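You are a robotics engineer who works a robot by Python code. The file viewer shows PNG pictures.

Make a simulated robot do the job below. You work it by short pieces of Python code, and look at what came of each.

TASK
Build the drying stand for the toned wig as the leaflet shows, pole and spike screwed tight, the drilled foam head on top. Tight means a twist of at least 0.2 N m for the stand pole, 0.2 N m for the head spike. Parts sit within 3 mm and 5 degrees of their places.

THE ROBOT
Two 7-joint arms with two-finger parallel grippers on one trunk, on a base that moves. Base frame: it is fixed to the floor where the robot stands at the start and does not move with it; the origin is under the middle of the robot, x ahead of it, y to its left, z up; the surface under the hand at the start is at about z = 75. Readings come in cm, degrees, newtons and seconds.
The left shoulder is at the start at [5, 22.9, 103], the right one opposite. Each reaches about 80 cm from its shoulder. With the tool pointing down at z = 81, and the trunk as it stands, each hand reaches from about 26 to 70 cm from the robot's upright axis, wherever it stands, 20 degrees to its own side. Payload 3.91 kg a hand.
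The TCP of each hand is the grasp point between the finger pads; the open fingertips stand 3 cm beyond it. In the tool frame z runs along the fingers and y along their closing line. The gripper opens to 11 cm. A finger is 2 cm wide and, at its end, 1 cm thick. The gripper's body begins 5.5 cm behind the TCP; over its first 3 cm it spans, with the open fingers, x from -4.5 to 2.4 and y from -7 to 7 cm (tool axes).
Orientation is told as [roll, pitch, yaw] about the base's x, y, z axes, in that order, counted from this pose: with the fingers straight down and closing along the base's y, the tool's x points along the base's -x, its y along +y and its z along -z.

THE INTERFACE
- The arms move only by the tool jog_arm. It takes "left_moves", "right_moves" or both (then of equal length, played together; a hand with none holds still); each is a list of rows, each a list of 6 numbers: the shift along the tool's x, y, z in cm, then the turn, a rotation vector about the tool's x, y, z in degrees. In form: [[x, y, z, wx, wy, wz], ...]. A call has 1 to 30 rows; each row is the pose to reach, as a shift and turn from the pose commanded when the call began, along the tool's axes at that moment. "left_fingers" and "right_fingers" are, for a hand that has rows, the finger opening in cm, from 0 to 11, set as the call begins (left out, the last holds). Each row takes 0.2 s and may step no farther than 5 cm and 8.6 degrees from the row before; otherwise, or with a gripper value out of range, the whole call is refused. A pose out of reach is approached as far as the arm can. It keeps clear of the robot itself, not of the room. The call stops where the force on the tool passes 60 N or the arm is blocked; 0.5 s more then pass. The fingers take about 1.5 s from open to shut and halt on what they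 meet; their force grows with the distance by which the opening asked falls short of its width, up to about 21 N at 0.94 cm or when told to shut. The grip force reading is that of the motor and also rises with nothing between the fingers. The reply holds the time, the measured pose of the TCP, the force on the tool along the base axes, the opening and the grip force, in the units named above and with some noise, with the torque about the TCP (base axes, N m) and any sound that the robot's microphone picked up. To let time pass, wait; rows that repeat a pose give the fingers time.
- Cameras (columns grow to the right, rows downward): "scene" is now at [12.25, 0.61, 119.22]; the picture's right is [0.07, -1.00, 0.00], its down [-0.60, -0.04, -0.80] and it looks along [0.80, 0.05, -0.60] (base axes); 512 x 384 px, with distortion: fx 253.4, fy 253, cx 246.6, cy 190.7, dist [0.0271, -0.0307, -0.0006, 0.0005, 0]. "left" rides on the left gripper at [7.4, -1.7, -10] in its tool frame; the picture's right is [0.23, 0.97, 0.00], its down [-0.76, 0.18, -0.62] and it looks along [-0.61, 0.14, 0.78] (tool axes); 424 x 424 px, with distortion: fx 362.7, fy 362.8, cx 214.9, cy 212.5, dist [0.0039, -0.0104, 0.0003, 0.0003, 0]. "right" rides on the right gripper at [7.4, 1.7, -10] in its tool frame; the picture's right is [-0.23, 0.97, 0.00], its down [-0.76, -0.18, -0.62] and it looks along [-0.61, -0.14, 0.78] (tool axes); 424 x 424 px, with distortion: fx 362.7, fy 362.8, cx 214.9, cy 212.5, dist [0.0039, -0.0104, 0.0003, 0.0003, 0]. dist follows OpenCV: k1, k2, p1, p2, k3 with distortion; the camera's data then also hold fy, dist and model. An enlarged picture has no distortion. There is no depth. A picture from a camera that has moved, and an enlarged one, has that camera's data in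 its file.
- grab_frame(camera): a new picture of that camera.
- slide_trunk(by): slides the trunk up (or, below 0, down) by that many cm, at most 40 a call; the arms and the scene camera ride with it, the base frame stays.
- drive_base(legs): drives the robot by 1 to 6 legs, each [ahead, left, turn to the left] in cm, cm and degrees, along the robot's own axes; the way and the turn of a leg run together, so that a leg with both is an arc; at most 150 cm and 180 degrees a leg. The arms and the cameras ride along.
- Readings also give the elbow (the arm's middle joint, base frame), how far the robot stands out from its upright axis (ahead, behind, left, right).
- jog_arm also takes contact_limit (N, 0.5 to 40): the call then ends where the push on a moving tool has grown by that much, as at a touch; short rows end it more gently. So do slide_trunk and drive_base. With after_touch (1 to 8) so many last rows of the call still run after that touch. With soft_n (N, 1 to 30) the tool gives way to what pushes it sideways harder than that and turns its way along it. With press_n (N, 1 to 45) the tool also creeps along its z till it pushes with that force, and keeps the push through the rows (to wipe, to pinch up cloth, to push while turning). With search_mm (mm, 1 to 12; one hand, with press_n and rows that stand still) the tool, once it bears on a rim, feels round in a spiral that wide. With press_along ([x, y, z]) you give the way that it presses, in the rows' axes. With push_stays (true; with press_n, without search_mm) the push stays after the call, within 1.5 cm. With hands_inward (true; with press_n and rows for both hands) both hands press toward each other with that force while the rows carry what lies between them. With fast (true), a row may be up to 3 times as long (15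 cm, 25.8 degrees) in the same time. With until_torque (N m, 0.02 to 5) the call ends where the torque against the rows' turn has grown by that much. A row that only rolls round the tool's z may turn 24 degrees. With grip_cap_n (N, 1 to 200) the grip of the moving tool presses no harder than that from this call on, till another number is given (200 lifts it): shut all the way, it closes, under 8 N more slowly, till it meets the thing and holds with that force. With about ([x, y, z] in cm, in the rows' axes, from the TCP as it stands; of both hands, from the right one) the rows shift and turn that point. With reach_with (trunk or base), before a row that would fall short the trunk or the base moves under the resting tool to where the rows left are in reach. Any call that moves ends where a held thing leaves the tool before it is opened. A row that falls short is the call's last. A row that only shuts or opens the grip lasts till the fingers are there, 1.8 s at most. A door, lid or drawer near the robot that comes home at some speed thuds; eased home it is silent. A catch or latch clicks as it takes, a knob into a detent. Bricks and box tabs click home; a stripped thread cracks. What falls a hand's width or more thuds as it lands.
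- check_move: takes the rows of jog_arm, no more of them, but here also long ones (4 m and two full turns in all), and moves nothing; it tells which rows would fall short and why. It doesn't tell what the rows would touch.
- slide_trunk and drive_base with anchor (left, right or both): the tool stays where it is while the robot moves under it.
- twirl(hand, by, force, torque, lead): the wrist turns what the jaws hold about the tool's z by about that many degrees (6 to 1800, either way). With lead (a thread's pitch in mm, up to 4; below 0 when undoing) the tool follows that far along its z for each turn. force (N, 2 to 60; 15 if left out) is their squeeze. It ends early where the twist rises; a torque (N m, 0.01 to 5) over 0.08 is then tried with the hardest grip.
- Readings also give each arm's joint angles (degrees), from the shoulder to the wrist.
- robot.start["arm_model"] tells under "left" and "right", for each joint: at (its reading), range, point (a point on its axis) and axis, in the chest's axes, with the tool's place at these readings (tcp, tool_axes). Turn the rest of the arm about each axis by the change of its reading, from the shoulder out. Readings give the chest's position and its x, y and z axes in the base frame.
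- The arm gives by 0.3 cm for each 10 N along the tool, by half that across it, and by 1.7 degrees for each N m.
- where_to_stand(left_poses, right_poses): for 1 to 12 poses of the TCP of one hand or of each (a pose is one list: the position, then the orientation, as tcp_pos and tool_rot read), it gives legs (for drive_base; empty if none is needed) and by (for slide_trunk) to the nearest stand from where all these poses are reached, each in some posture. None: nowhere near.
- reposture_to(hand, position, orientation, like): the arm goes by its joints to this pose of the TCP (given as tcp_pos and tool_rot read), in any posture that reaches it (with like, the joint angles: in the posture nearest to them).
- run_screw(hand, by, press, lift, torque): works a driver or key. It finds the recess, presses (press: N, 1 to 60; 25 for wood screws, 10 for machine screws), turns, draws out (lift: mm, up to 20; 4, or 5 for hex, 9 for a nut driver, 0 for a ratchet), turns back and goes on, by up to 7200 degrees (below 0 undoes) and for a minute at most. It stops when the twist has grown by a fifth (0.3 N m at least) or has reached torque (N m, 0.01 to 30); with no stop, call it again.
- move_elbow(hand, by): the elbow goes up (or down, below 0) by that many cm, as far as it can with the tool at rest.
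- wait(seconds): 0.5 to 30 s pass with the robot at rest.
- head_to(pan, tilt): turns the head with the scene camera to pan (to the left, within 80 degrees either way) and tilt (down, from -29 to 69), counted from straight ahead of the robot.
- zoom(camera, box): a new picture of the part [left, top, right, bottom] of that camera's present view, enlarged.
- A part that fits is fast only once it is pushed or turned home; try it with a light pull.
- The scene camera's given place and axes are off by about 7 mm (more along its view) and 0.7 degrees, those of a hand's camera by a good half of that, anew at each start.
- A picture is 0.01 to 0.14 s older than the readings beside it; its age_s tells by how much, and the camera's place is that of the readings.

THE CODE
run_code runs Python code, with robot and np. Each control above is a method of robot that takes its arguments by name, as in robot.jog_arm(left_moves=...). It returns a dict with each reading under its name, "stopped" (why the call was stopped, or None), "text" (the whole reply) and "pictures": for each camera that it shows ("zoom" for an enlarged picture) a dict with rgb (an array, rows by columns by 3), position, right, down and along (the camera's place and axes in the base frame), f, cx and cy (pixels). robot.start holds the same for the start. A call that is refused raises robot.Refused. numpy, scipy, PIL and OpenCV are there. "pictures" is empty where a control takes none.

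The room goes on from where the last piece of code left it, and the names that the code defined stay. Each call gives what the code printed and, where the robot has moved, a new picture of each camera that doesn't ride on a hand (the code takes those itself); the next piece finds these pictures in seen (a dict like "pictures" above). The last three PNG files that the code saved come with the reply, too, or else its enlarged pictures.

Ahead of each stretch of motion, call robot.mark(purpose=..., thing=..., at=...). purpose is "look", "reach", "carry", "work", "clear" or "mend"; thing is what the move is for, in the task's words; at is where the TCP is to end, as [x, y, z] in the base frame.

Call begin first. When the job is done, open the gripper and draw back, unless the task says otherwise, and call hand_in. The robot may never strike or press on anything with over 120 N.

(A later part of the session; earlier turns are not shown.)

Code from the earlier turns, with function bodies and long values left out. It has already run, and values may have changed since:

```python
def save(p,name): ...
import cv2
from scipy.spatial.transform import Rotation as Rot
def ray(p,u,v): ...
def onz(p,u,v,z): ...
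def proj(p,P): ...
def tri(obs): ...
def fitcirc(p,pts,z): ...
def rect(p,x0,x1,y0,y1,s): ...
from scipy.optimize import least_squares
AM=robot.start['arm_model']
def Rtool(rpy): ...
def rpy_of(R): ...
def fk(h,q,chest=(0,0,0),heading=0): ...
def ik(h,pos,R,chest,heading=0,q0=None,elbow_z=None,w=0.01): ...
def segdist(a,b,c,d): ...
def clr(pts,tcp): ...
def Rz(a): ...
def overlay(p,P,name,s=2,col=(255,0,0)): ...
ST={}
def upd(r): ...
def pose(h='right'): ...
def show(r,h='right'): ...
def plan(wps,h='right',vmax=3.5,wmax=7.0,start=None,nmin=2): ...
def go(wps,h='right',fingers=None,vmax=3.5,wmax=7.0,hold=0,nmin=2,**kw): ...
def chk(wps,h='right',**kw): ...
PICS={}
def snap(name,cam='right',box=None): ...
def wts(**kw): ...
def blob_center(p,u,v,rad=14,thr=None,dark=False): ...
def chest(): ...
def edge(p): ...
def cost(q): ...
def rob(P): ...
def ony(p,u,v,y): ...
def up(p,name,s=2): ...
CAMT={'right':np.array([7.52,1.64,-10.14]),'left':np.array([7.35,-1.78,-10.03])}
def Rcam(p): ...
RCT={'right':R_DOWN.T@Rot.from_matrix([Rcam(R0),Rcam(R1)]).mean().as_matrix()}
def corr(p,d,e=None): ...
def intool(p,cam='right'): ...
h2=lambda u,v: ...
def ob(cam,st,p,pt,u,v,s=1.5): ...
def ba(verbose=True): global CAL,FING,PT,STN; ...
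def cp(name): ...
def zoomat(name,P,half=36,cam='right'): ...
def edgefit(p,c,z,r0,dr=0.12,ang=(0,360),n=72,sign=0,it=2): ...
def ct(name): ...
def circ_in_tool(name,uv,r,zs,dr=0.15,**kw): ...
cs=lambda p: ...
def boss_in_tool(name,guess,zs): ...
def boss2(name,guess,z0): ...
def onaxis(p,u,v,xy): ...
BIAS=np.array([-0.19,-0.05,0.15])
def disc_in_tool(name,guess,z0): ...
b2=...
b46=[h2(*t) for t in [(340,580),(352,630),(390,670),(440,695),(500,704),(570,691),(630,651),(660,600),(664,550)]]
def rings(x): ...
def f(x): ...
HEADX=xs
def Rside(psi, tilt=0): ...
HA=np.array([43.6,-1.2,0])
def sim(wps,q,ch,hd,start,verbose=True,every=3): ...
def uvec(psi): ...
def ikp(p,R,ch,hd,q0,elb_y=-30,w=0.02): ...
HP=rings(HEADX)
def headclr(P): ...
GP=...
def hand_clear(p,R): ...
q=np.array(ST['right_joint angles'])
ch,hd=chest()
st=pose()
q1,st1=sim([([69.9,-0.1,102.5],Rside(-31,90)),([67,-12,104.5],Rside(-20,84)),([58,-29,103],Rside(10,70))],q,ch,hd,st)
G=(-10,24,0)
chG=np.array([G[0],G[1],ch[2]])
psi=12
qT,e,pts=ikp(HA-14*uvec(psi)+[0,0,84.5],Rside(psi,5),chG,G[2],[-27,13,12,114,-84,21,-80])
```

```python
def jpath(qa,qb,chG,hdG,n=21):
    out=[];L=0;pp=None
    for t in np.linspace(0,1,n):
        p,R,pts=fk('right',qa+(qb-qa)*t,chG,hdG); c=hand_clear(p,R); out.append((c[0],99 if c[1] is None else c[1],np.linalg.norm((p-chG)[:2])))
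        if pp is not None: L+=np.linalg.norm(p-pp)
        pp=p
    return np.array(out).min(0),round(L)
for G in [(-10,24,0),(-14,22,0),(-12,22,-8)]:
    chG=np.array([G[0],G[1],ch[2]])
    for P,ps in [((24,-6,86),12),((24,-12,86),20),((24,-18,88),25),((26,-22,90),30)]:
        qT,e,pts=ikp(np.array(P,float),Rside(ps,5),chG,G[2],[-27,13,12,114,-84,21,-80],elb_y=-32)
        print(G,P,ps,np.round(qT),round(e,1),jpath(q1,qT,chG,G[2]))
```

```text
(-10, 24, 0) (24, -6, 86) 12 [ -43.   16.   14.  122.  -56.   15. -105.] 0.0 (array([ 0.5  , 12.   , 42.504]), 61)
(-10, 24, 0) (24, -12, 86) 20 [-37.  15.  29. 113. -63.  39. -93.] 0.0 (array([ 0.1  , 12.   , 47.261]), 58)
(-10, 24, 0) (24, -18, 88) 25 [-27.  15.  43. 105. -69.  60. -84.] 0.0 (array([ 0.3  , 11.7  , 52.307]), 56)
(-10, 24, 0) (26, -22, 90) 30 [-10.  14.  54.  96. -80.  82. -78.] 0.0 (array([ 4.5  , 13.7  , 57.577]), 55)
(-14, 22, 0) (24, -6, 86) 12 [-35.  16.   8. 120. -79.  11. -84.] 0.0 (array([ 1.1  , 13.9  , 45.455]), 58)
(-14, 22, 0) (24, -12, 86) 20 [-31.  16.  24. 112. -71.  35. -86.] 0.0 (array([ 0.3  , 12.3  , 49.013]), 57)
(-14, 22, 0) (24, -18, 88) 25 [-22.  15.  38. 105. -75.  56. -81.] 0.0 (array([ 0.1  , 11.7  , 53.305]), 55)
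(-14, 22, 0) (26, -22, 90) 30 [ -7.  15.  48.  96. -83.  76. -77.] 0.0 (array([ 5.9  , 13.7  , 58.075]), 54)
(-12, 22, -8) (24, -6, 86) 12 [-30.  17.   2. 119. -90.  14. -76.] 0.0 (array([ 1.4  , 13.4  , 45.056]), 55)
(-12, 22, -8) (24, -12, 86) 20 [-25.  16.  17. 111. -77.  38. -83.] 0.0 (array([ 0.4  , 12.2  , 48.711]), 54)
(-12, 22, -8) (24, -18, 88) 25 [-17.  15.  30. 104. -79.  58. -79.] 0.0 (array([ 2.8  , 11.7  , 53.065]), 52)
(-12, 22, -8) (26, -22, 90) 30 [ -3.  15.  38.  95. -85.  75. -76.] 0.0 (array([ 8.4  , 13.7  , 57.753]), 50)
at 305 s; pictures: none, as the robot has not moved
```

```python
def sim2(wps,q,ch,hd,start,sink=0.0,every=3):
    rows=plan(wps,start=start,wmax=8); p0,R0_=start; mc=[99,99]
    for i,w in enumerate(rows):
        p=p0+R0_@np.array(w[:3]); R=R0_@Rot.from_rotvec(np.radians(w[3:])).as_matrix()
        q,e,pts=ik('right',p,R,ch,hd,q0=q,w=0.05)
        if sink: q,e,pts=ik('right',p,R,ch,hd,q0=q,w=0.05,elbow_z=pts[3][2]-sink)
        c=hand_clear(p,R); mc=[min(mc[0],c[0]),min(mc[1],99 if c[1] is None else c[1])]
        if i%every==0 or i==len(rows)-1: print(i,np.round(p,1),np.round(q),round(e,1),'elb',np.round(pts[3]),np.round(Rz(-hd)@(pts[3]-ch)),c)
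    print('min clear',mc); return q,(p,R)
G=(-11,23,-6); chG=np.array([G[0],G[1],ch[2]])
for sink in (0,0.6):
    print('sink',sink)
    q=np.array(ST['right_joint angles']); st=pose()
    qa,sta=sim2([([69.9,-0.1,102.5],Rside(-31,90)),([67,-6,107],Rside(15,60)),([62,-13,108],Rside(62,8))],q,ch,hd,st,sink)
    pG,RG,_=fk('right',qa,chG,G[2]); print('at G',pG)
    qb,stb=sim2([((25,-14,93),Rside(25,6)),(HA-14*uvec(12)+[0,0,84],Rside(12,5)),(HA-1.5*uvec(12)+[0,0,82],Rside(12,5))],qa,chG,G[2],(pG,RG),sink)
```

```text
sink 0
0 [69.9 -0.1 96. ] [  68.   46.  -59.   82. -107.  102.   85.] 0.0 elb [ 51. -23. 109.] [ 26. -44.  -8.] (12.5, 18.0)
3 [ 69.7  -0.6 104.1] [  76.   47.  -57.   85. -105.  110.   81.] 0.0 elb [ 51. -23. 113.] [ 27. -44.  -4.] (16.2, 26.0)
6 [ 68.6  -3.  106. ] [  75.   56.  -57.   99. -108.  105.   66.] 0.0 elb [ 49. -27. 113.] [ 24. -48.  -4.] (16.9, 27.6)
9 [ 67.3  -5.5 106.9] [  72.   68.  -55.  113. -111.   92.   51.] 0.0 elb [ 46. -32. 114.] [ 18. -51.  -3.] (14.1, 28.7)
12 [ 65.7  -8.1 107.5] [  65.   87.  -55.  124. -109.   63.   36.] 0.0 elb [ 38. -39. 117.] [  8. -54.  -0.] (11.4, 29.5)
15 [ 64.2 -10.3 107.8] [ 64. 104. -67. 126. -90.  27.   6.] 0.0 elb [ 30. -42. 120.] [  0. -53.   3.] (10.5, 30.3)
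18 [ 62.6 -12.3 108. ] [ 103.  110. -108.  119.  -35.   27.  -64.] 0.0 elb [ 26. -42. 114.] [ -4. -53.  -3.] (10.8, 29.9)
20 [ 62. -13. 108.] [ 115.  113. -119.  115.  -24.   34.  -80.] 0.0 elb [ 26. -42. 112.] [ -4. -52.  -5.] (11.1, 29.3)
min clear [10.5, 18.0]
at G [ 25.204 -20.6   108.   ]
0 [ 25.2 -20.3 106.7] [ 116.  113. -123.  116.  -23.   33.  -83.] 0.0 elb [-21. -28. 111.] [ -4. -52.  -6.] (17.4, 30.3)
3 [ 25.  -17.   98.2] [ 125.  115. -147.  118.   -7.   23. -112.] 0.0 elb [-20. -28. 109.] [ -4. -51.  -8.] (13.4, 21.8)
6 [ 25.5 -11.5  90.1] [ 101.   96. -147.  117.   58.   31. -172.] 3.6 elb [-13. -31. 115.] [  3. -54.  -2.] (10.6, 13.9)
9 [29.3 -4.6 84.4] [ -22.   29.   -9.  112.   15.    1. -172.] 0.0 elb [-18. -14.  91.] [ -3. -38. -26.] (6.8, 8.1)
12 [38.2 -1.7 82.2] [  -4.   22.  -17.   96.   11.   -1. -172.] 0.0 elb [-10. -11.  88.] [  5. -34. -29.] (1.2, 3.2)
14 [42.1 -1.5 82. ] [   4.   21.  -20.   88.   12.   -0. -171.] 0.0 elb [ -6. -11.  88.] [  9. -33. -29.] (0.3, 3.0)
min clear [0.3, 3.0]
sink 0.6
0 [69.9 -0.1 96. ] [  66.   45.  -57.   82. -109.  103.   85.] 0.0 elb [ 51. -22. 109.] [ 26. -44.  -8.] (12.5, 18.0)
3 [ 69.7  -0.6 104.1] [  71.   44.  -48.   85. -111.  115.   79.] 0.0 elb [ 51. -21. 110.] [ 28. -43.  -6.] (16.2, 26.0)
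6 [ 68.6  -3.  106. ] [  65.   50.  -41.   99. -117.  113.   63.] 0.0 elb [ 50. -25. 110.] [ 25. -46.  -7.] (16.9, 27.6)
9 [ 67.3  -5.5 106.9] [  54.   59.  -31.  113. -119.  103.   45.] 0.0 elb [ 46. -30. 108.] [ 19. -49.  -9.] (14.1, 28.7)
12 [ 65.7  -8.1 107.5] [  26.   81.  -12.  124. -111.   70.   33.] 0.0 elb [ 38. -38. 113.] [  9. -53.  -4.] (11.4, 29.5)
15 [ 64.2 -10.3 107.8] [ 44. 108. -51. 126. -87.  20.   6.] 0.0 elb [ 30. -41. 124.] [  0. -53.   7.] (10.5, 30.3)
18 [ 62.6 -12.3 108. ] [ 102.  110. -107.  119.  -35.   27.  -65.] 0.0 elb [ 26. -42. 114.] [ -4. -53.  -3.] (10.8, 29.9)
20 [ 62. -13. 108.] [ 119.  114. -122.  115.  -27.   35.  -77.] 0.0 elb [ 26. -42. 111.] [ -4. -52.  -6.] (11.1, 29.3)
min clear [10.5, 18.0]
at G [ 25.204 -20.601 107.999]
0 [ 25.2 -20.3 106.7] [ 123.  115. -126.  116.  -29.   35.  -78.] 0.0 elb [-21. -28. 110.] [ -4. -52.  -7.] (17.4, 30.3)
3 [ 25.  -17.   98.2] [ 125.  115. -147.  118.   -7.   23. -112.] 0.0 elb [-20. -28. 109.] [ -4. -51.  -8.] (13.4, 21.8)
6 [ 25.5 -11.5  90.1] [ 101.   96. -147.  117.   58.   31. -172.] 3.6 elb [-13. -31. 115.] [  3. -54.  -2.] (10.6, 13.9)
9 [29.3 -4.6 84.4] [ -22.   29.   -9.  112.   14.    1. -171.] 0.0 elb [-18. -14.  91.] [ -3. -38. -26.] (6.8, 8.1)
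12 [38.2 -1.7 82.2] [  -4.   22.  -17.   96.   12.   -1. -172.] 0.0 elb [-10. -11.  88.] [  5. -34. -29.] (1.2, 3.2)
14 [42.1 -1.5 82. ] [   4.   21.  -20.   88.   12.   -0. -171.] 0.0 elb [ -6. -11.  88.] [  9. -33. -29.] (0.3, 3.0)
min clear [0.3, 3.0]
at 305 s; pictures: none, as the robot has not moved
```

```python
robot.mark(purpose='clear',thing='head spike',at=[58,-29,103])
p0,R_=pose()
wp=[([p0[0],p0[1],102.3],R_),([67,-12,104.5],Rside(-20,84)),([58,-29,103],Rside(10,70))]
rows=[[0,0,0,0,0,0]]*2+plan(wp,wmax=8)
print(robot.check_move(right_moves=rows)['text'])
r=robot.jog_arm(right_moves=rows,right_fingers=11); show(r)
up(snap('S47','scene',[170,105,280,215]),'a.png')
```

```text
every row is in reach
{'stopped': None, 'time_s': 309.6, 'right_tcp_pos': [58.21, -28.89, 103.17], 'right_tool_rot': [-0.3, 19.9, -169.9], 'right_ft_force': [0.5, -0.5, 0.7], 'right_ft_torque': [0.03, 0.02, 0.0], 'right_grip_width': 10.95, 'right_finger_force': 0.0, 'right_joint angles': [76.2, 114.2, -73.2, 118.1, -89.0, 72.0, 18.6], 'right_elbow': [24.52, -42.33, 120.15], 'chest position': [9.25, 7.63, 116.97], 'robot x, y, heading': [9.03, 7.35, 23.0]}
EXTRA {"right joints allow a turn about the tool's z of": [150.0, -190.0], 'stops so far': 2}
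at 310 s; pictures: scene, a.png
```

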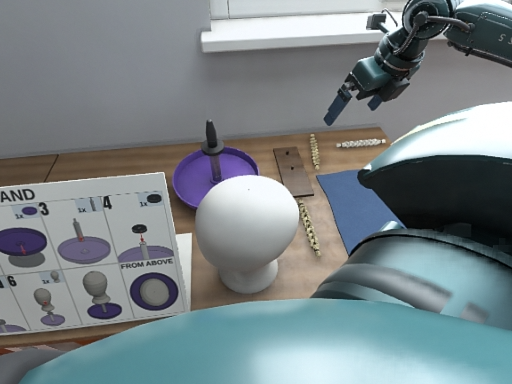

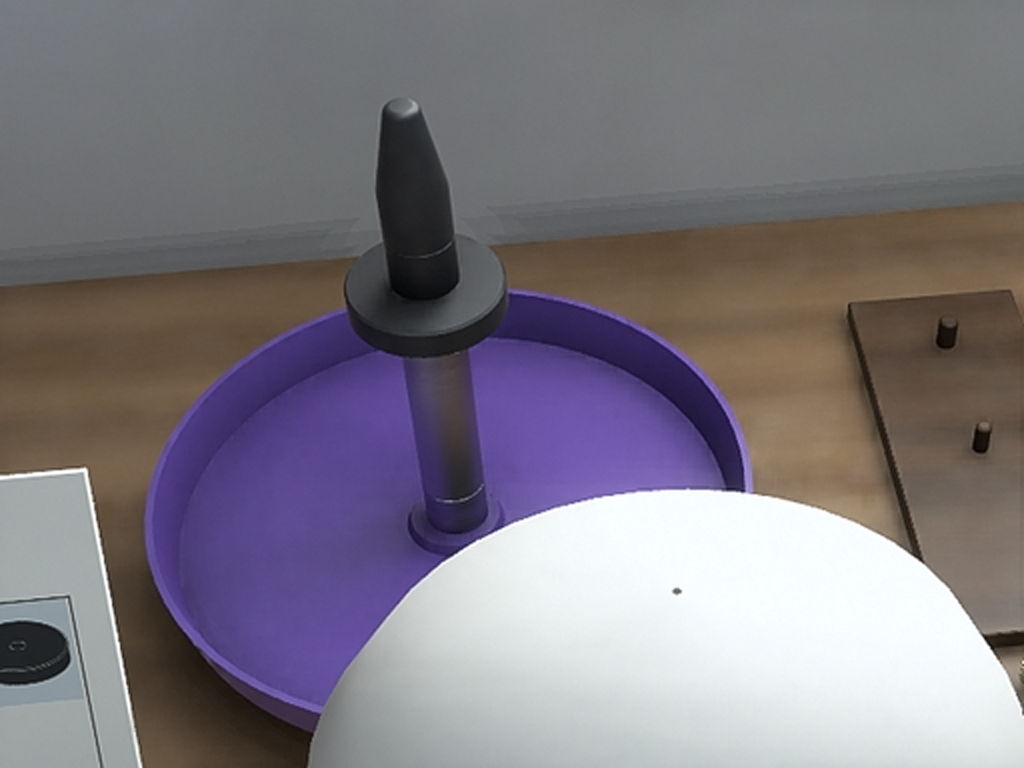

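```python
def arc_to(x,y,h):
    ch,hd=chest(); d=(Rz(-hd)@np.array([x-ch[0],y-ch[1],0]))[:2]; th=np.radians(h-hd)
    V=np.eye(2) if abs(th)<1e-6 else np.array([[np.sin(th),-(1-np.cos(th))],[1-np.cos(th),np.sin(th)]])/th
    v=np.linalg.solve(V,d); return [float(v[0]),float(v[1]),float(h-hd)]
snap('R47'); 
robot.mark(purpose='reach',thing='foam head',at=[42.1,-1.5,82])
leg=arc_to(-10,26,-8); print(leg)
r=robot.drive_base(legs=[leg]); show(r); print(r['left_tcp_pos'])
chG,hdG=chest(); q1=np.array(ST['right_joint angles'])
for P,ps in [((26,-20,90),30),((26,-17,88),26),((24,-15,87),24),((22,-12,86),20),((27,-14,86),24),((28,-22,90),30)]:
    qT,e,pts=ikp(np.array(P,float),Rside(ps,5),chG,hdG,[-27,13,12,114,-84,21,-80],elb_y=-32)
    print(P,ps,np.round(qT),round(e,1),jpath(q1,qT,chG,hdG))
```

```text
[-16.893998775947306, 20.979326622867756, -30.993192422944706]
{'stopped': None, 'time_s': 312.3, 'right_tcp_pos': [12.79, -31.06, 103.16], 'right_tool_rot': [-0.3, 19.9, 158.6], 'right_ft_force': [0.4, 0.3, 0.1], 'right_ft_torque': [-0.01, 0.01, 0.01], 'right_grip_width': 10.95, 'right_finger_force': 0.1, 'right_joint angles': [76.2, 114.1, -73.1, 118.1, -89.1, 72.1, 18.8], 'right_elbow': [-23.05, -25.22, 120.34], 'chest position': [-10.23, 25.52, 117.05], 'robot x, y, heading': [-10.17, 25.68, -8.7]}
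EXTRA {'stops so far': 2}
[19.52, 54.35, 105.07]
(26, -20, 90) 30 [ -3.  15.  42.  94. -84.  80. -77.] 0.0 (array([ 6.8  , 13.7  , 58.008]), 52)
(26, -17, 88) 26 [-12.  15.  34.  99. -80.  65. -79.] 0.0 (array([ 1.5  , 11.7  , 55.346]), 53)
(24, -15, 87) 24 [-20.  15.  31. 104. -76.  58. -82.] 0.0 (array([ 0.1  , 12.7  , 52.462]), 54)
(22, -12, 86) 20 [-29.  16.  25. 110. -71.  45. -87.] 0.0 (array([ 0.3  , 12.3  , 48.459]), 56)
(27, -14, 86) 24 [-15.  15.  26. 101. -78.  55. -83.] 0.0 (array([ 0.1  ,  9.7  , 53.931]), 54)
(28, -22, 90) 30 [  5.  15.  45.  88. -89.  84. -78.] 0.0 (array([ 7.8  , 13.7  , 60.651]), 53)
at 312 s; pictures: scene
```

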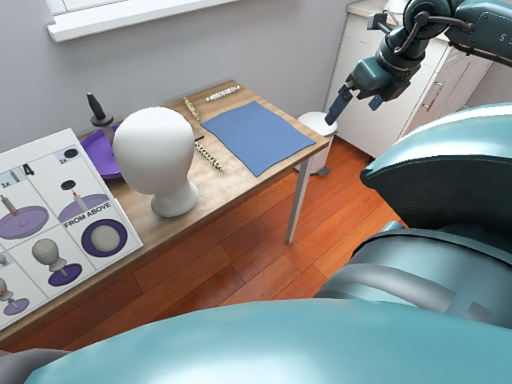

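```python
up(snap('S48h','scene',[80,85,240,225]),'a.png')
for P,ps in [((24,-23,89),25),((22,-22,88),22),((20,-22,88),20),((24,-25,88),28),((22,-20,88),15),((20,-20,87),12)]:
    for ey in (-32,-38):
        qT,e,pts=ikp(np.array(P,float),Rside(ps,5),chG,hdG,[-27,13,12,114,-84,21,-80],elb_y=ey)
        print(P,ps,ey,np.round(qT),round(e,1),jpath(q1,qT,chG,hdG))
```

```text
(24, -23, 89) 25 -32 [ -4.  15.  47.  92. -84.  79. -79.] 0.0 (array([ 7.6  , 12.7  , 58.808]), 54)
(24, -23, 89) 25 -38 [-16.  27.  34.  92. -66.  63. -83.] 0.0 (array([ 5.1  , 12.7  , 57.073]), 50)
(22, -22, 88) 22 -32 [-13.  15.  44.  97. -78.  71. -81.] 0.0 (array([ 5.2  , 15.2  , 56.629]), 56)
(22, -22, 88) 22 -38 [-23.  27.  33.  97. -61.  56. -87.] 0.0 (array([ 2.8 , 14.1 , 54.78]), 52)
(20, -22, 88) 20 -32 [-18.  15.  45.  99. -75.  68. -82.] 0.0 (array([ 3.9  , 14.9  , 55.219]), 57)
(20, -22, 88) 20 -38 [-29.  27.  34.  99. -58.  53. -89.] 0.0 (array([ 2.   , 13.9  , 53.247]), 53)
(24, -25, 88) 28 -32 [  3.  14.  53.  84. -89.  90. -82.] 0.0 (array([10.6  , 11.7  , 61.024]), 55)
(24, -25, 88) 28 -38 [-10.  27.  37.  84. -69.  72. -86.] 0.0 (array([ 8.   , 11.7  , 59.691]), 49)
(22, -20, 88) 15 -32 [-22.  15.  37. 105. -75.  54. -80.] 0.0 (array([ 0.8  , 14.8  , 53.564]), 58)
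(22, -20, 88) 15 -38 [-30.  27.  29. 105. -58.  40. -88.] 0.0 (array([ 0.8  , 13.9  , 51.976]), 54)
(20, -20, 87) 12 -32 [-27.  15.  36. 106. -70.  49. -84.] 0.0 (array([ 0.8  , 13.6  , 52.208]), 59)
(20, -20, 87) 12 -38 [-36.  27.  28. 106. -51.  36. -95.] 0.0 (array([ 0.3  , 14.8  , 50.449]), 56)
at 312 s; pictures: a.png
```

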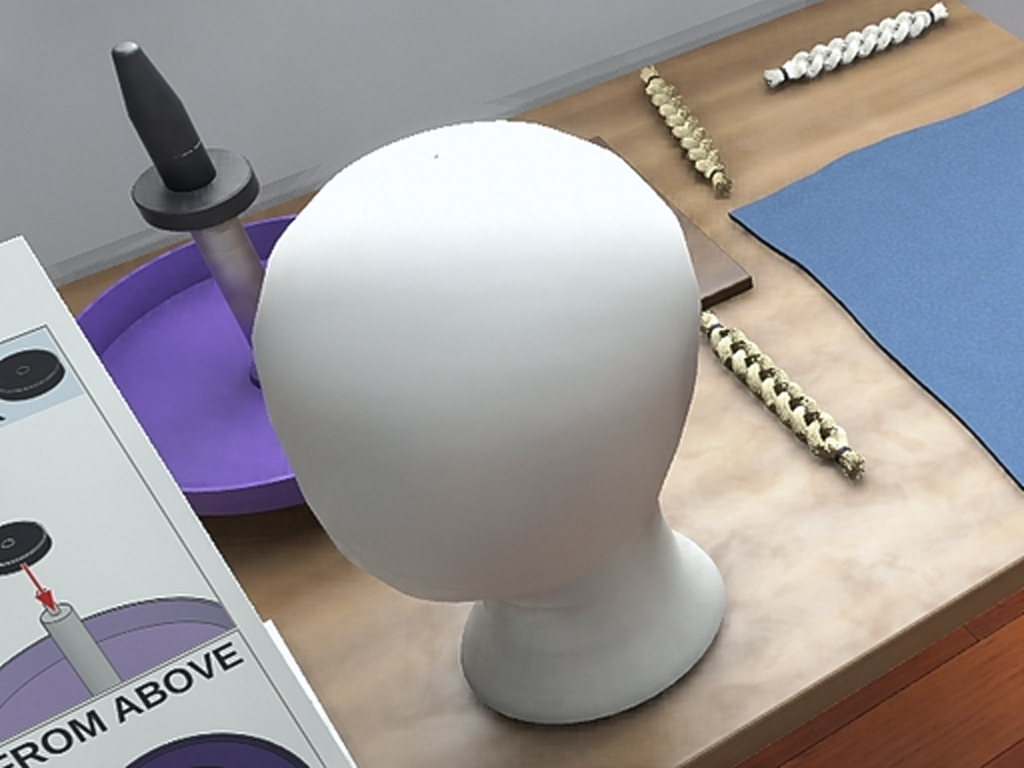

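```python
P=np.array([24,-25,88.]); RT_=Rside(28,5)
qT,e,pts=ikp(P,RT_,chG,hdG,[3,14,53,84,-89,90,-82],elb_y=-33); print(np.round(qT),jpath(q1,qT,chG,hdG),rpy_of(RT_))
r=robot.reposture_to(hand='right',position=[float(x) for x in P],orientation=[float(x) for x in rpy_of(RT_)],like=[float(x) for x in qT]); show(r)
print(pose()[1])
up(snap('R49'),'a.png')
```

```text
[  1.  16.  50.  84. -86.  87. -82.] (array([10.   , 11.7  , 61.024]), 54) [   0.   85. -152.]
{'stopped': None, 'time_s': 316.6, 'right_tcp_pos': [23.92, -25.02, 88.11], 'right_tool_rot': [-1.0, 85.2, -152.9], 'right_ft_force': [0.3, 0.8, 0.8], 'right_ft_torque': [-0.02, -0.02, -0.01], 'right_grip_width': 10.95, 'right_finger_force': 0.0, 'right_joint angles': [-0.3, 17.7, 48.4, 83.9, -83.6, 85.3, -82.6], 'right_elbow': [-8.98, -8.64, 88.2], 'chest position': [-10.24, 25.52, 117.04], 'robot x, y, heading': [-10.19, 25.7, -8.7]}
EXTRA {'stops so far': 2}
[[ 0.074  0.471  0.879]
 [ 0.038 -0.882  0.469]
 [ 0.996 -0.001 -0.084]]
at 317 s; pictures: scene, a.png
```

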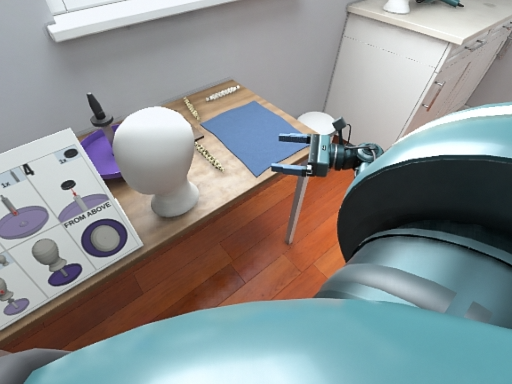

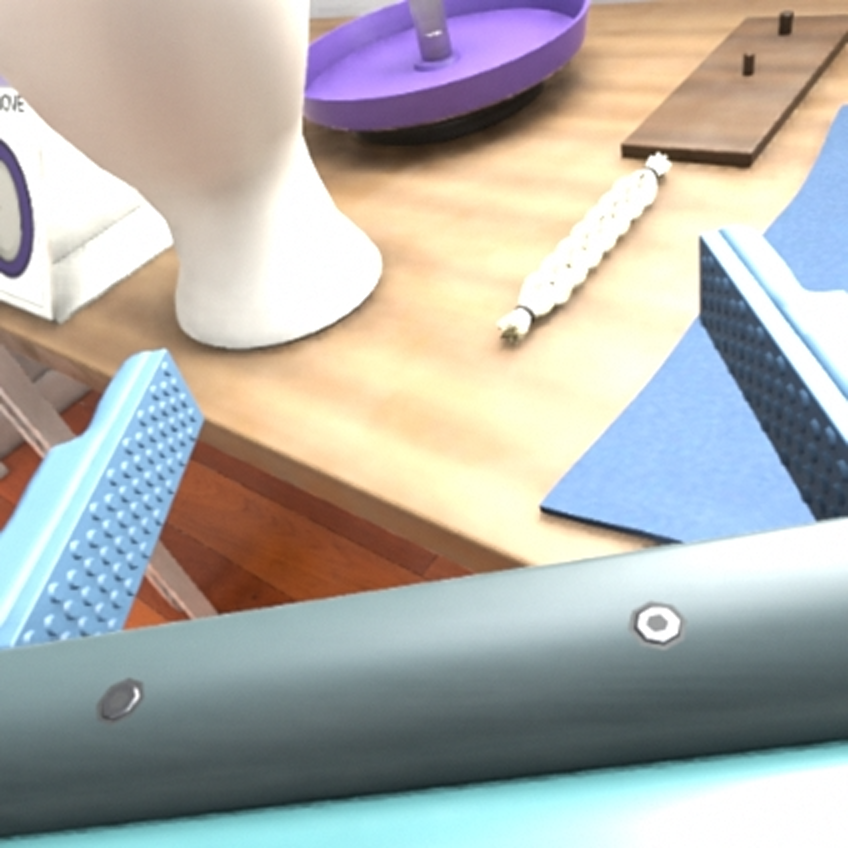

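```python
up(snap('R49n',box=[20,0,210,190]),'a.png')
wp=[((27,-12,85.5),Rside(18,5)),(HA-14*uvec(12)+[0,0,83],Rside(12,5))]
chk(wp); go(wp,hold=1)
up(snap('R50'),'b.png')
```

```text
9 every row is in reach
{'stopped': None, 'time_s': 319.5, 'right_tcp_pos': [30.02, -3.9, 82.82], 'right_tool_rot': [0.1, 85.2, -167.9], 'right_ft_force': [-0.6, 0.2, 0.4], 'right_ft_torque': [-0.02, 0.03, 0.0], 'right_grip_width': 10.95, 'right_finger_force': 0.1, 'right_joint angles': [-20.1, 15.0, 1.5, 106.7, -80.4, 17.2, -86.2], 'right_elbow': [-17.81, -4.65, 88.12], 'chest position': [-10.24, 25.52, 117.01], 'robot x, y, heading': [-10.19, 25.7, -8.7]}
EXTRA {"right joints allow a turn about the tool's z of": [360.0, -80.0], 'stops so far': 2}
at 320 s; pictures: scene, a.png, b.png
```

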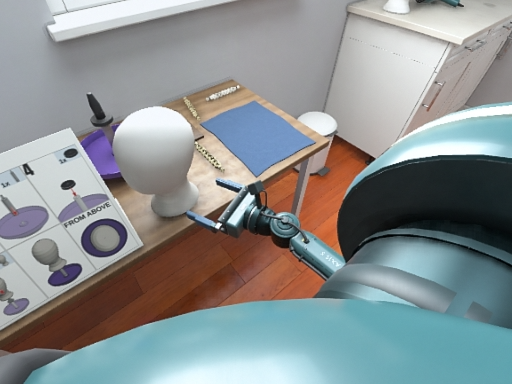

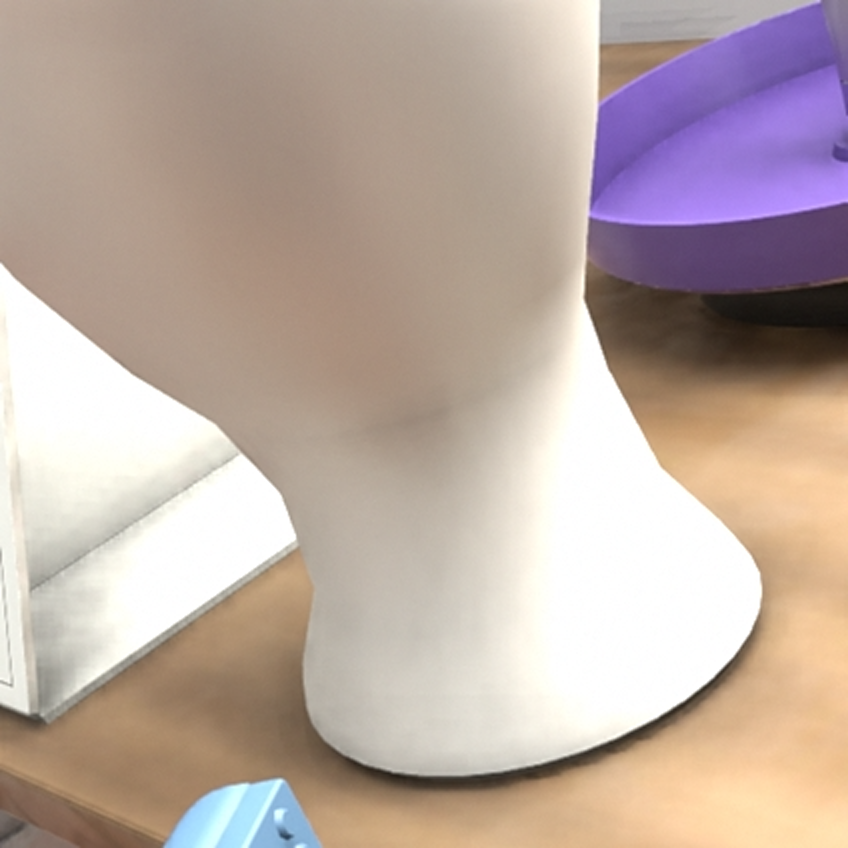

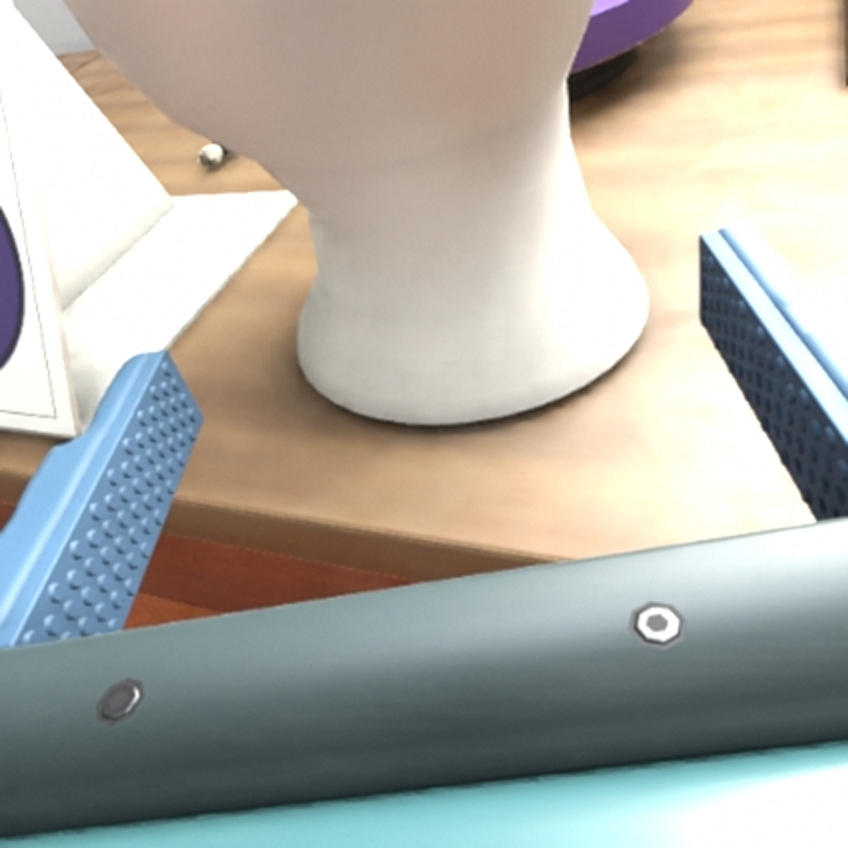

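```python
up(snap('R50n',box=[110,0,340,230]),'a.png')
up(snap('S50h','scene',[135,160,215,225]),'b.png')
```

```text
at 320 s; pictures: a.png, b.png
```

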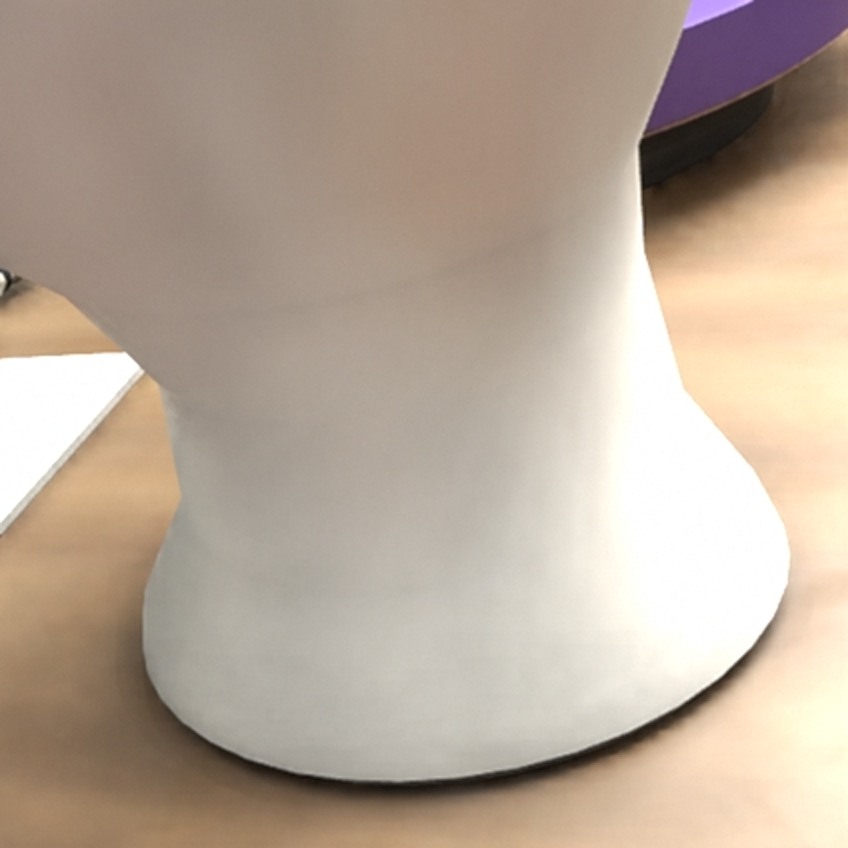

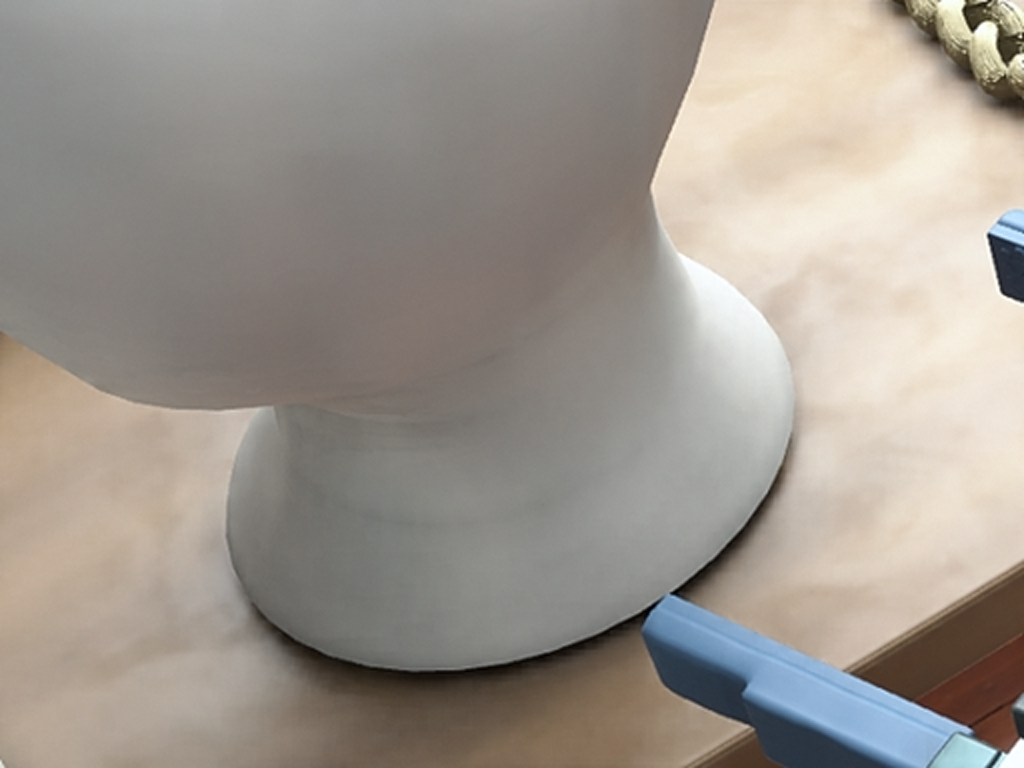

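```python
H2=lambda L:[h2(*t) for t in L]
BASE=[(cp('R50n'),H2([(143,620),(148,670),(180,718),(250,760),(330,777),(400,781),(480,775),(580,751),(670,711),(740,660),(780,603),(790,560),(785,528)])),
      (cp('R49n'),H2([(303,680),(312,720),(350,757),(400,773),(460,776),(540,765),(620,737),(700,690),(748,637),(762,595),(757,570)])),
      (cp('S50h'),H2([(226,520),(236,570),(270,622),(330,656),(420,671),(510,662),(600,633),(700,571),(760,504),(790,435),(793,385),(775,330),(735,287)])),
      (cp('S2h'),b2),(cp('S46h'),b46)]
def ring(cx,cy,a,b,phi,z,n=90):
    t=np.linspace(0,2*np.pi,n,endpoint=False); u=np.array([np.cos(phi),np.sin(phi)]); v=np.array([-u[1],u[0]])
    return np.c_[np.array([cx,cy])+a*np.cos(t)[:,None]*u+b*np.sin(t)[:,None]*v,np.full(n,z)]
def sd(p,P,pts,C):
    uv=proj(p,P); m=uv.mean(0); hull=cv2.convexHull(((uv-m)).astype(np.float32)); sc=((np.array(C)-p['position'])@p['along'])/p['f']
    return np.array([cv2.pointPolygonTest(hull,(float(u-m[0]),float(v-m[1])),True)*sc for u,v in pts])
def fb(x):
    P=ring(*x[:6]); return np.concatenate([sd(p,P,pts,[43.6,-1.2,75.5])/w for (p,pts),w in zip(BASE,(0.04,0.05,0.1,0.1,0.1))])
s=least_squares(fb,[43.6,-1.2,6.8,6.1,np.radians(80),75.5],diff_step=2e-4,loss='soft_l1'); xb=s.x
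print('base',xb[:4],np.degrees(xb[4]),xb[5],s.cost,np.sqrt(np.diag(np.linalg.inv(s.jac.T@s.jac))))
# kinks of the outline: left and right, per ring
KN={'low':[(cp('R50n'),H2([(182,498),(683,386)])),(cp('R49n'),H2([(314,588),(660,465)]))],
    'mid':[(cp('R50n'),H2([(162,387),(645,252)])),(cp('R49n'),H2([(283,493),(608,368)]))],
    'top':[(cp('R50n'),H2([(65,295),(640,140)])),(cp('R49n'),H2([(215,424),(585,298)]))]}
for k,L in KN.items():
    out=[]
    for p,pts in L:
        E=[]
        for u,v in pts:
            o,d=ray(p,u,v); t=((xb[:2]-o[:2])@d[:2])/(d[:2]@d[:2]); Q=o+t*d
            n_=np.array([-d[1],d[0]])/np.hypot(d[0],d[1]); E.append((round(float((Q[:2]-xb[:2])@n_),2),round(float(Q[2]),1),round(float(np.degrees(np.arctan2(n_[1],n_[0]))))))
        out.append(E)
    print(k,out)
```

```text
base [43.495 -1.11   6.906  6.053] 83.33625659752236 75.40694420004718 19.243662345460073 [0.041 0.021 0.022 0.05  0.026 0.04 ]
low [[(4.65, 79.3, 118), (-5.09, 79.0, 94)], [(4.49, 79.0, 144), (-4.91, 78.7, 131)]]
mid [[(4.26, 81.5, 117), (-4.65, 81.6, 95)], [(4.07, 81.5, 144), (-4.49, 81.5, 132)]]
top [[(5.24, 83.6, 119), (-4.75, 83.5, 95)], [(4.71, 83.6, 145), (-4.53, 83.2, 132)]]
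at 320 s; pictures: none, as the robot has not moved
```

```python
for k in ('R47','R49','R50'):
    p=PICS[k]; print(k,p['position']-p['Rt']@CAMT['right']-p['tcp'],np.degrees(Rot.from_matrix(Rcam(p)@RCT['right'].T@p['Rt'].T).as_rotvec()))
p=PICS['R50']; tp=p['position']-p['Rt']@CAMT['right']; B=0.6*(tp-p['tcp'])+0.4*BIAS
NECK=np.array([43.48,-1.26,81.25]); RG=Rside(12,4)
tg=NECK-1.4*RG[:,2]-B; print(B,tg)
robot.mark(purpose='reach',thing='foam head',at=[float(x) for x in tg])
go([(tg-6.0*uvec(12),RG)],hold=1,vmax=2.5)
up(snap('R51'),'a.png')
p=PICS['R51']; tp=p['position']-p['Rt']@CAMT['right']; print(p['Rt'].T@(NECK-tp),p['Rt'].T@(NECK-p['tcp']-B))
```

```text
R47 [-0.102 -0.244  0.067] [0.094 0.159 0.026]
R49 [-0.14  -0.167 -0.098] [-0.014  0.032  0.085]
R50 [-0.139 -0.125  0.089] [-0.08   0.1   -0.013]
[-0.16  -0.095  0.113] [42.273 -1.456 81.234]
{'stopped': None, 'time_s': 321.0, 'right_tcp_pos': [36.47, -3.01, 81.31], 'right_tool_rot': [2.3, 85.8, -165.6], 'right_ft_force': [0.3, -1.0, -0.1], 'right_ft_torque': [-0.02, -0.01, 0.03], 'right_grip_width': 10.95, 'right_finger_force': 0.0, 'right_joint angles': [-8.0, 11.4, -1.5, 94.3, -80.0, 17.9, -90.3], 'right_elbow': [-11.74, -3.4, 86.61], 'chest position': [-10.26, 25.52, 117.01], 'robot x, y, heading': [-10.19, 25.7, -8.7]}
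EXTRA {"right joints allow a turn about the tool's z of": [360.0, -80.0], 'stops so far': 2}
[ 0.474 -0.306  7.443] [ 0.369 -0.301  7.39 ]
at 321 s; pictures: scene, a.png
```

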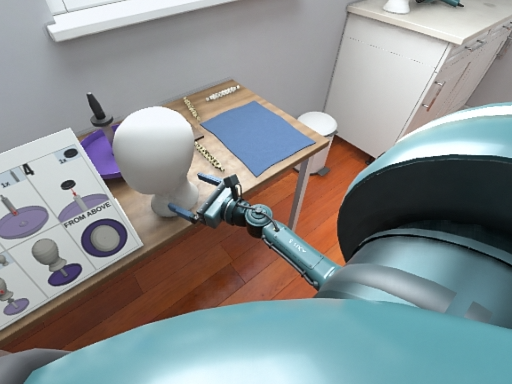

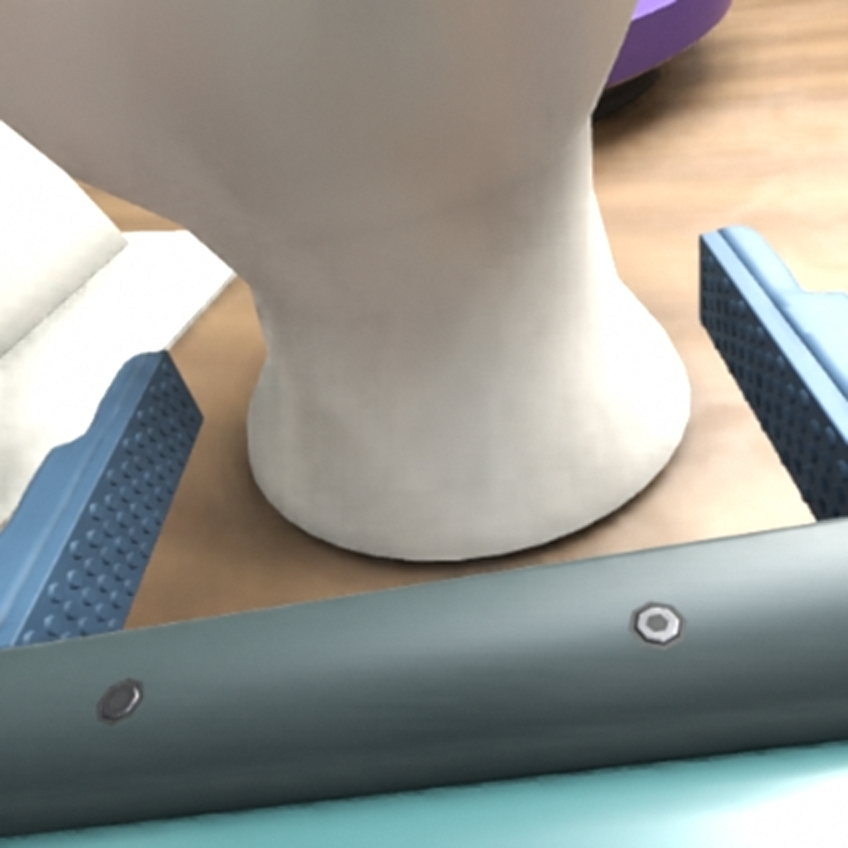

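```python
b=cp('R51')
for u,v in H2([(247,278),(594,190),(268,357),(617,275)]):
    o,d=ray(b,u,v); t=((xb[:2]-o[:2])@d[:2])/(d[:2]@d[:2]); Q=o+t*d
    n_=np.array([-d[1],d[0]])/np.hypot(d[0],d[1]); print(round(float((Q[:2]-xb[:2])@n_),2),round(float(Q[2]),1),round(float(np.degrees(np.arctan2(n_[1],n_[0])))))
print(sd(b,ring(*xb[:6]),H2([(247,440),(265,495),(330,541),(430,561),(530,547),(610,511),(675,447),(691,400)]),[43.6,-1.2,75.5]))
rows=[[0.42*f,-0.3*min(1,f*3),6.0*f,0,0,0] for f in np.linspace(0.1,1,10)]
r=robot.jog_arm(right_moves=[[float(x) for x in w] for w in rows],contact_limit=2.5); show(r)
up(snap('R52'),'a.png'); up(snap('S52','scene',[100,90,260,240]),'b.png')
```

```text
4.18 81.8 124
-4.75 81.6 94
4.55 79.5 125
-5.15 79.2 92
[-0.009  0.09   0.105  0.009  0.001  0.035  0.029 -0.065]
{'stopped': None, 'time_s': 323.8, 'right_tcp_pos': [42.28, -1.36, 81.04], 'right_tool_rot': [2.6, 85.9, -165.5], 'right_ft_force': [-0.4, -0.5, -0.2], 'right_ft_torque': [0.01, 0.02, 0.01], 'right_grip_width': 10.95, 'right_finger_force': 0.0, 'right_joint angles': [2.5, 9.0, -5.2, 84.2, -81.9, 16.0, -90.2], 'right_elbow': [-5.85, -3.1, 86.46], 'chest position': [-10.24, 25.53, 117.01], 'robot x, y, heading': [-10.19, 25.7, -8.7]}
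EXTRA {"right joints allow a turn about the tool's z of": [360.0, -80.0], 'stops so far': 2}
at 324 s; pictures: scene, a.png, b.png
```

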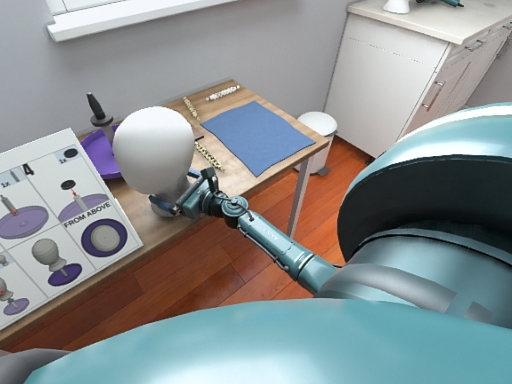

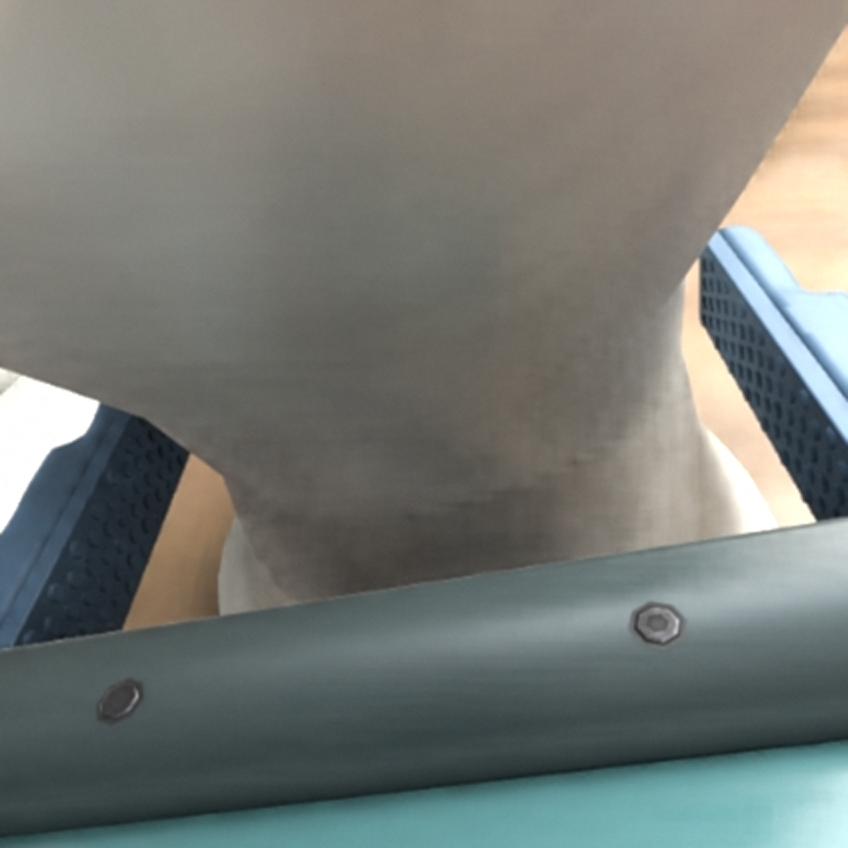

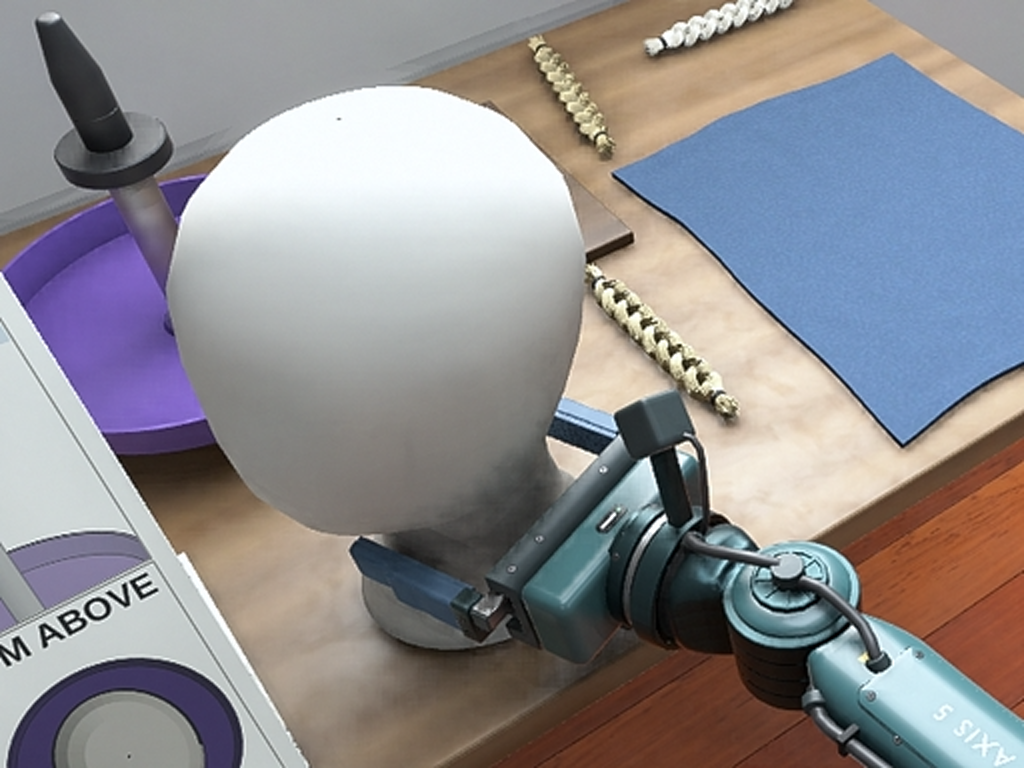

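```python
r=robot.jog_arm(right_moves=[[0.05,0.15,0,0,0,0]]*6,right_fingers=0,grip_cap_n=16); show(r)
up(snap('R53'),'a.png'); up(snap('S53','scene',[100,90,260,240]),'b.png')
```

```text
{'stopped': None, 'time_s': 325.1, 'right_tcp_pos': [42.25, -1.55, 81.01], 'right_tool_rot': [2.1, 85.8, -165.9], 'right_ft_force': [-0.1, 0.0, -0.6], 'right_ft_torque': [-0.02, 0.01, 0.03], 'right_grip_width': 10.25, 'right_finger_force': 13.8, 'right_joint angles': [2.6, 9.3, -5.2, 84.2, -81.9, 16.1, -89.8], 'right_elbow': [-5.86, -3.01, 86.13], 'chest position': [-10.24, 25.52, 117.01], 'robot x, y, heading': [-10.19, 25.7, -8.7]}
EXTRA {'left_mean force': [-0.08, 0.09, 0.26], 'right_mean force': [-0.18, -0.2, 0.15], "right joints allow a turn about the tool's z of": [360.0, -80.0], 'stops so far': 2}
at 325 s; pictures: scene, a.png, b.png
```

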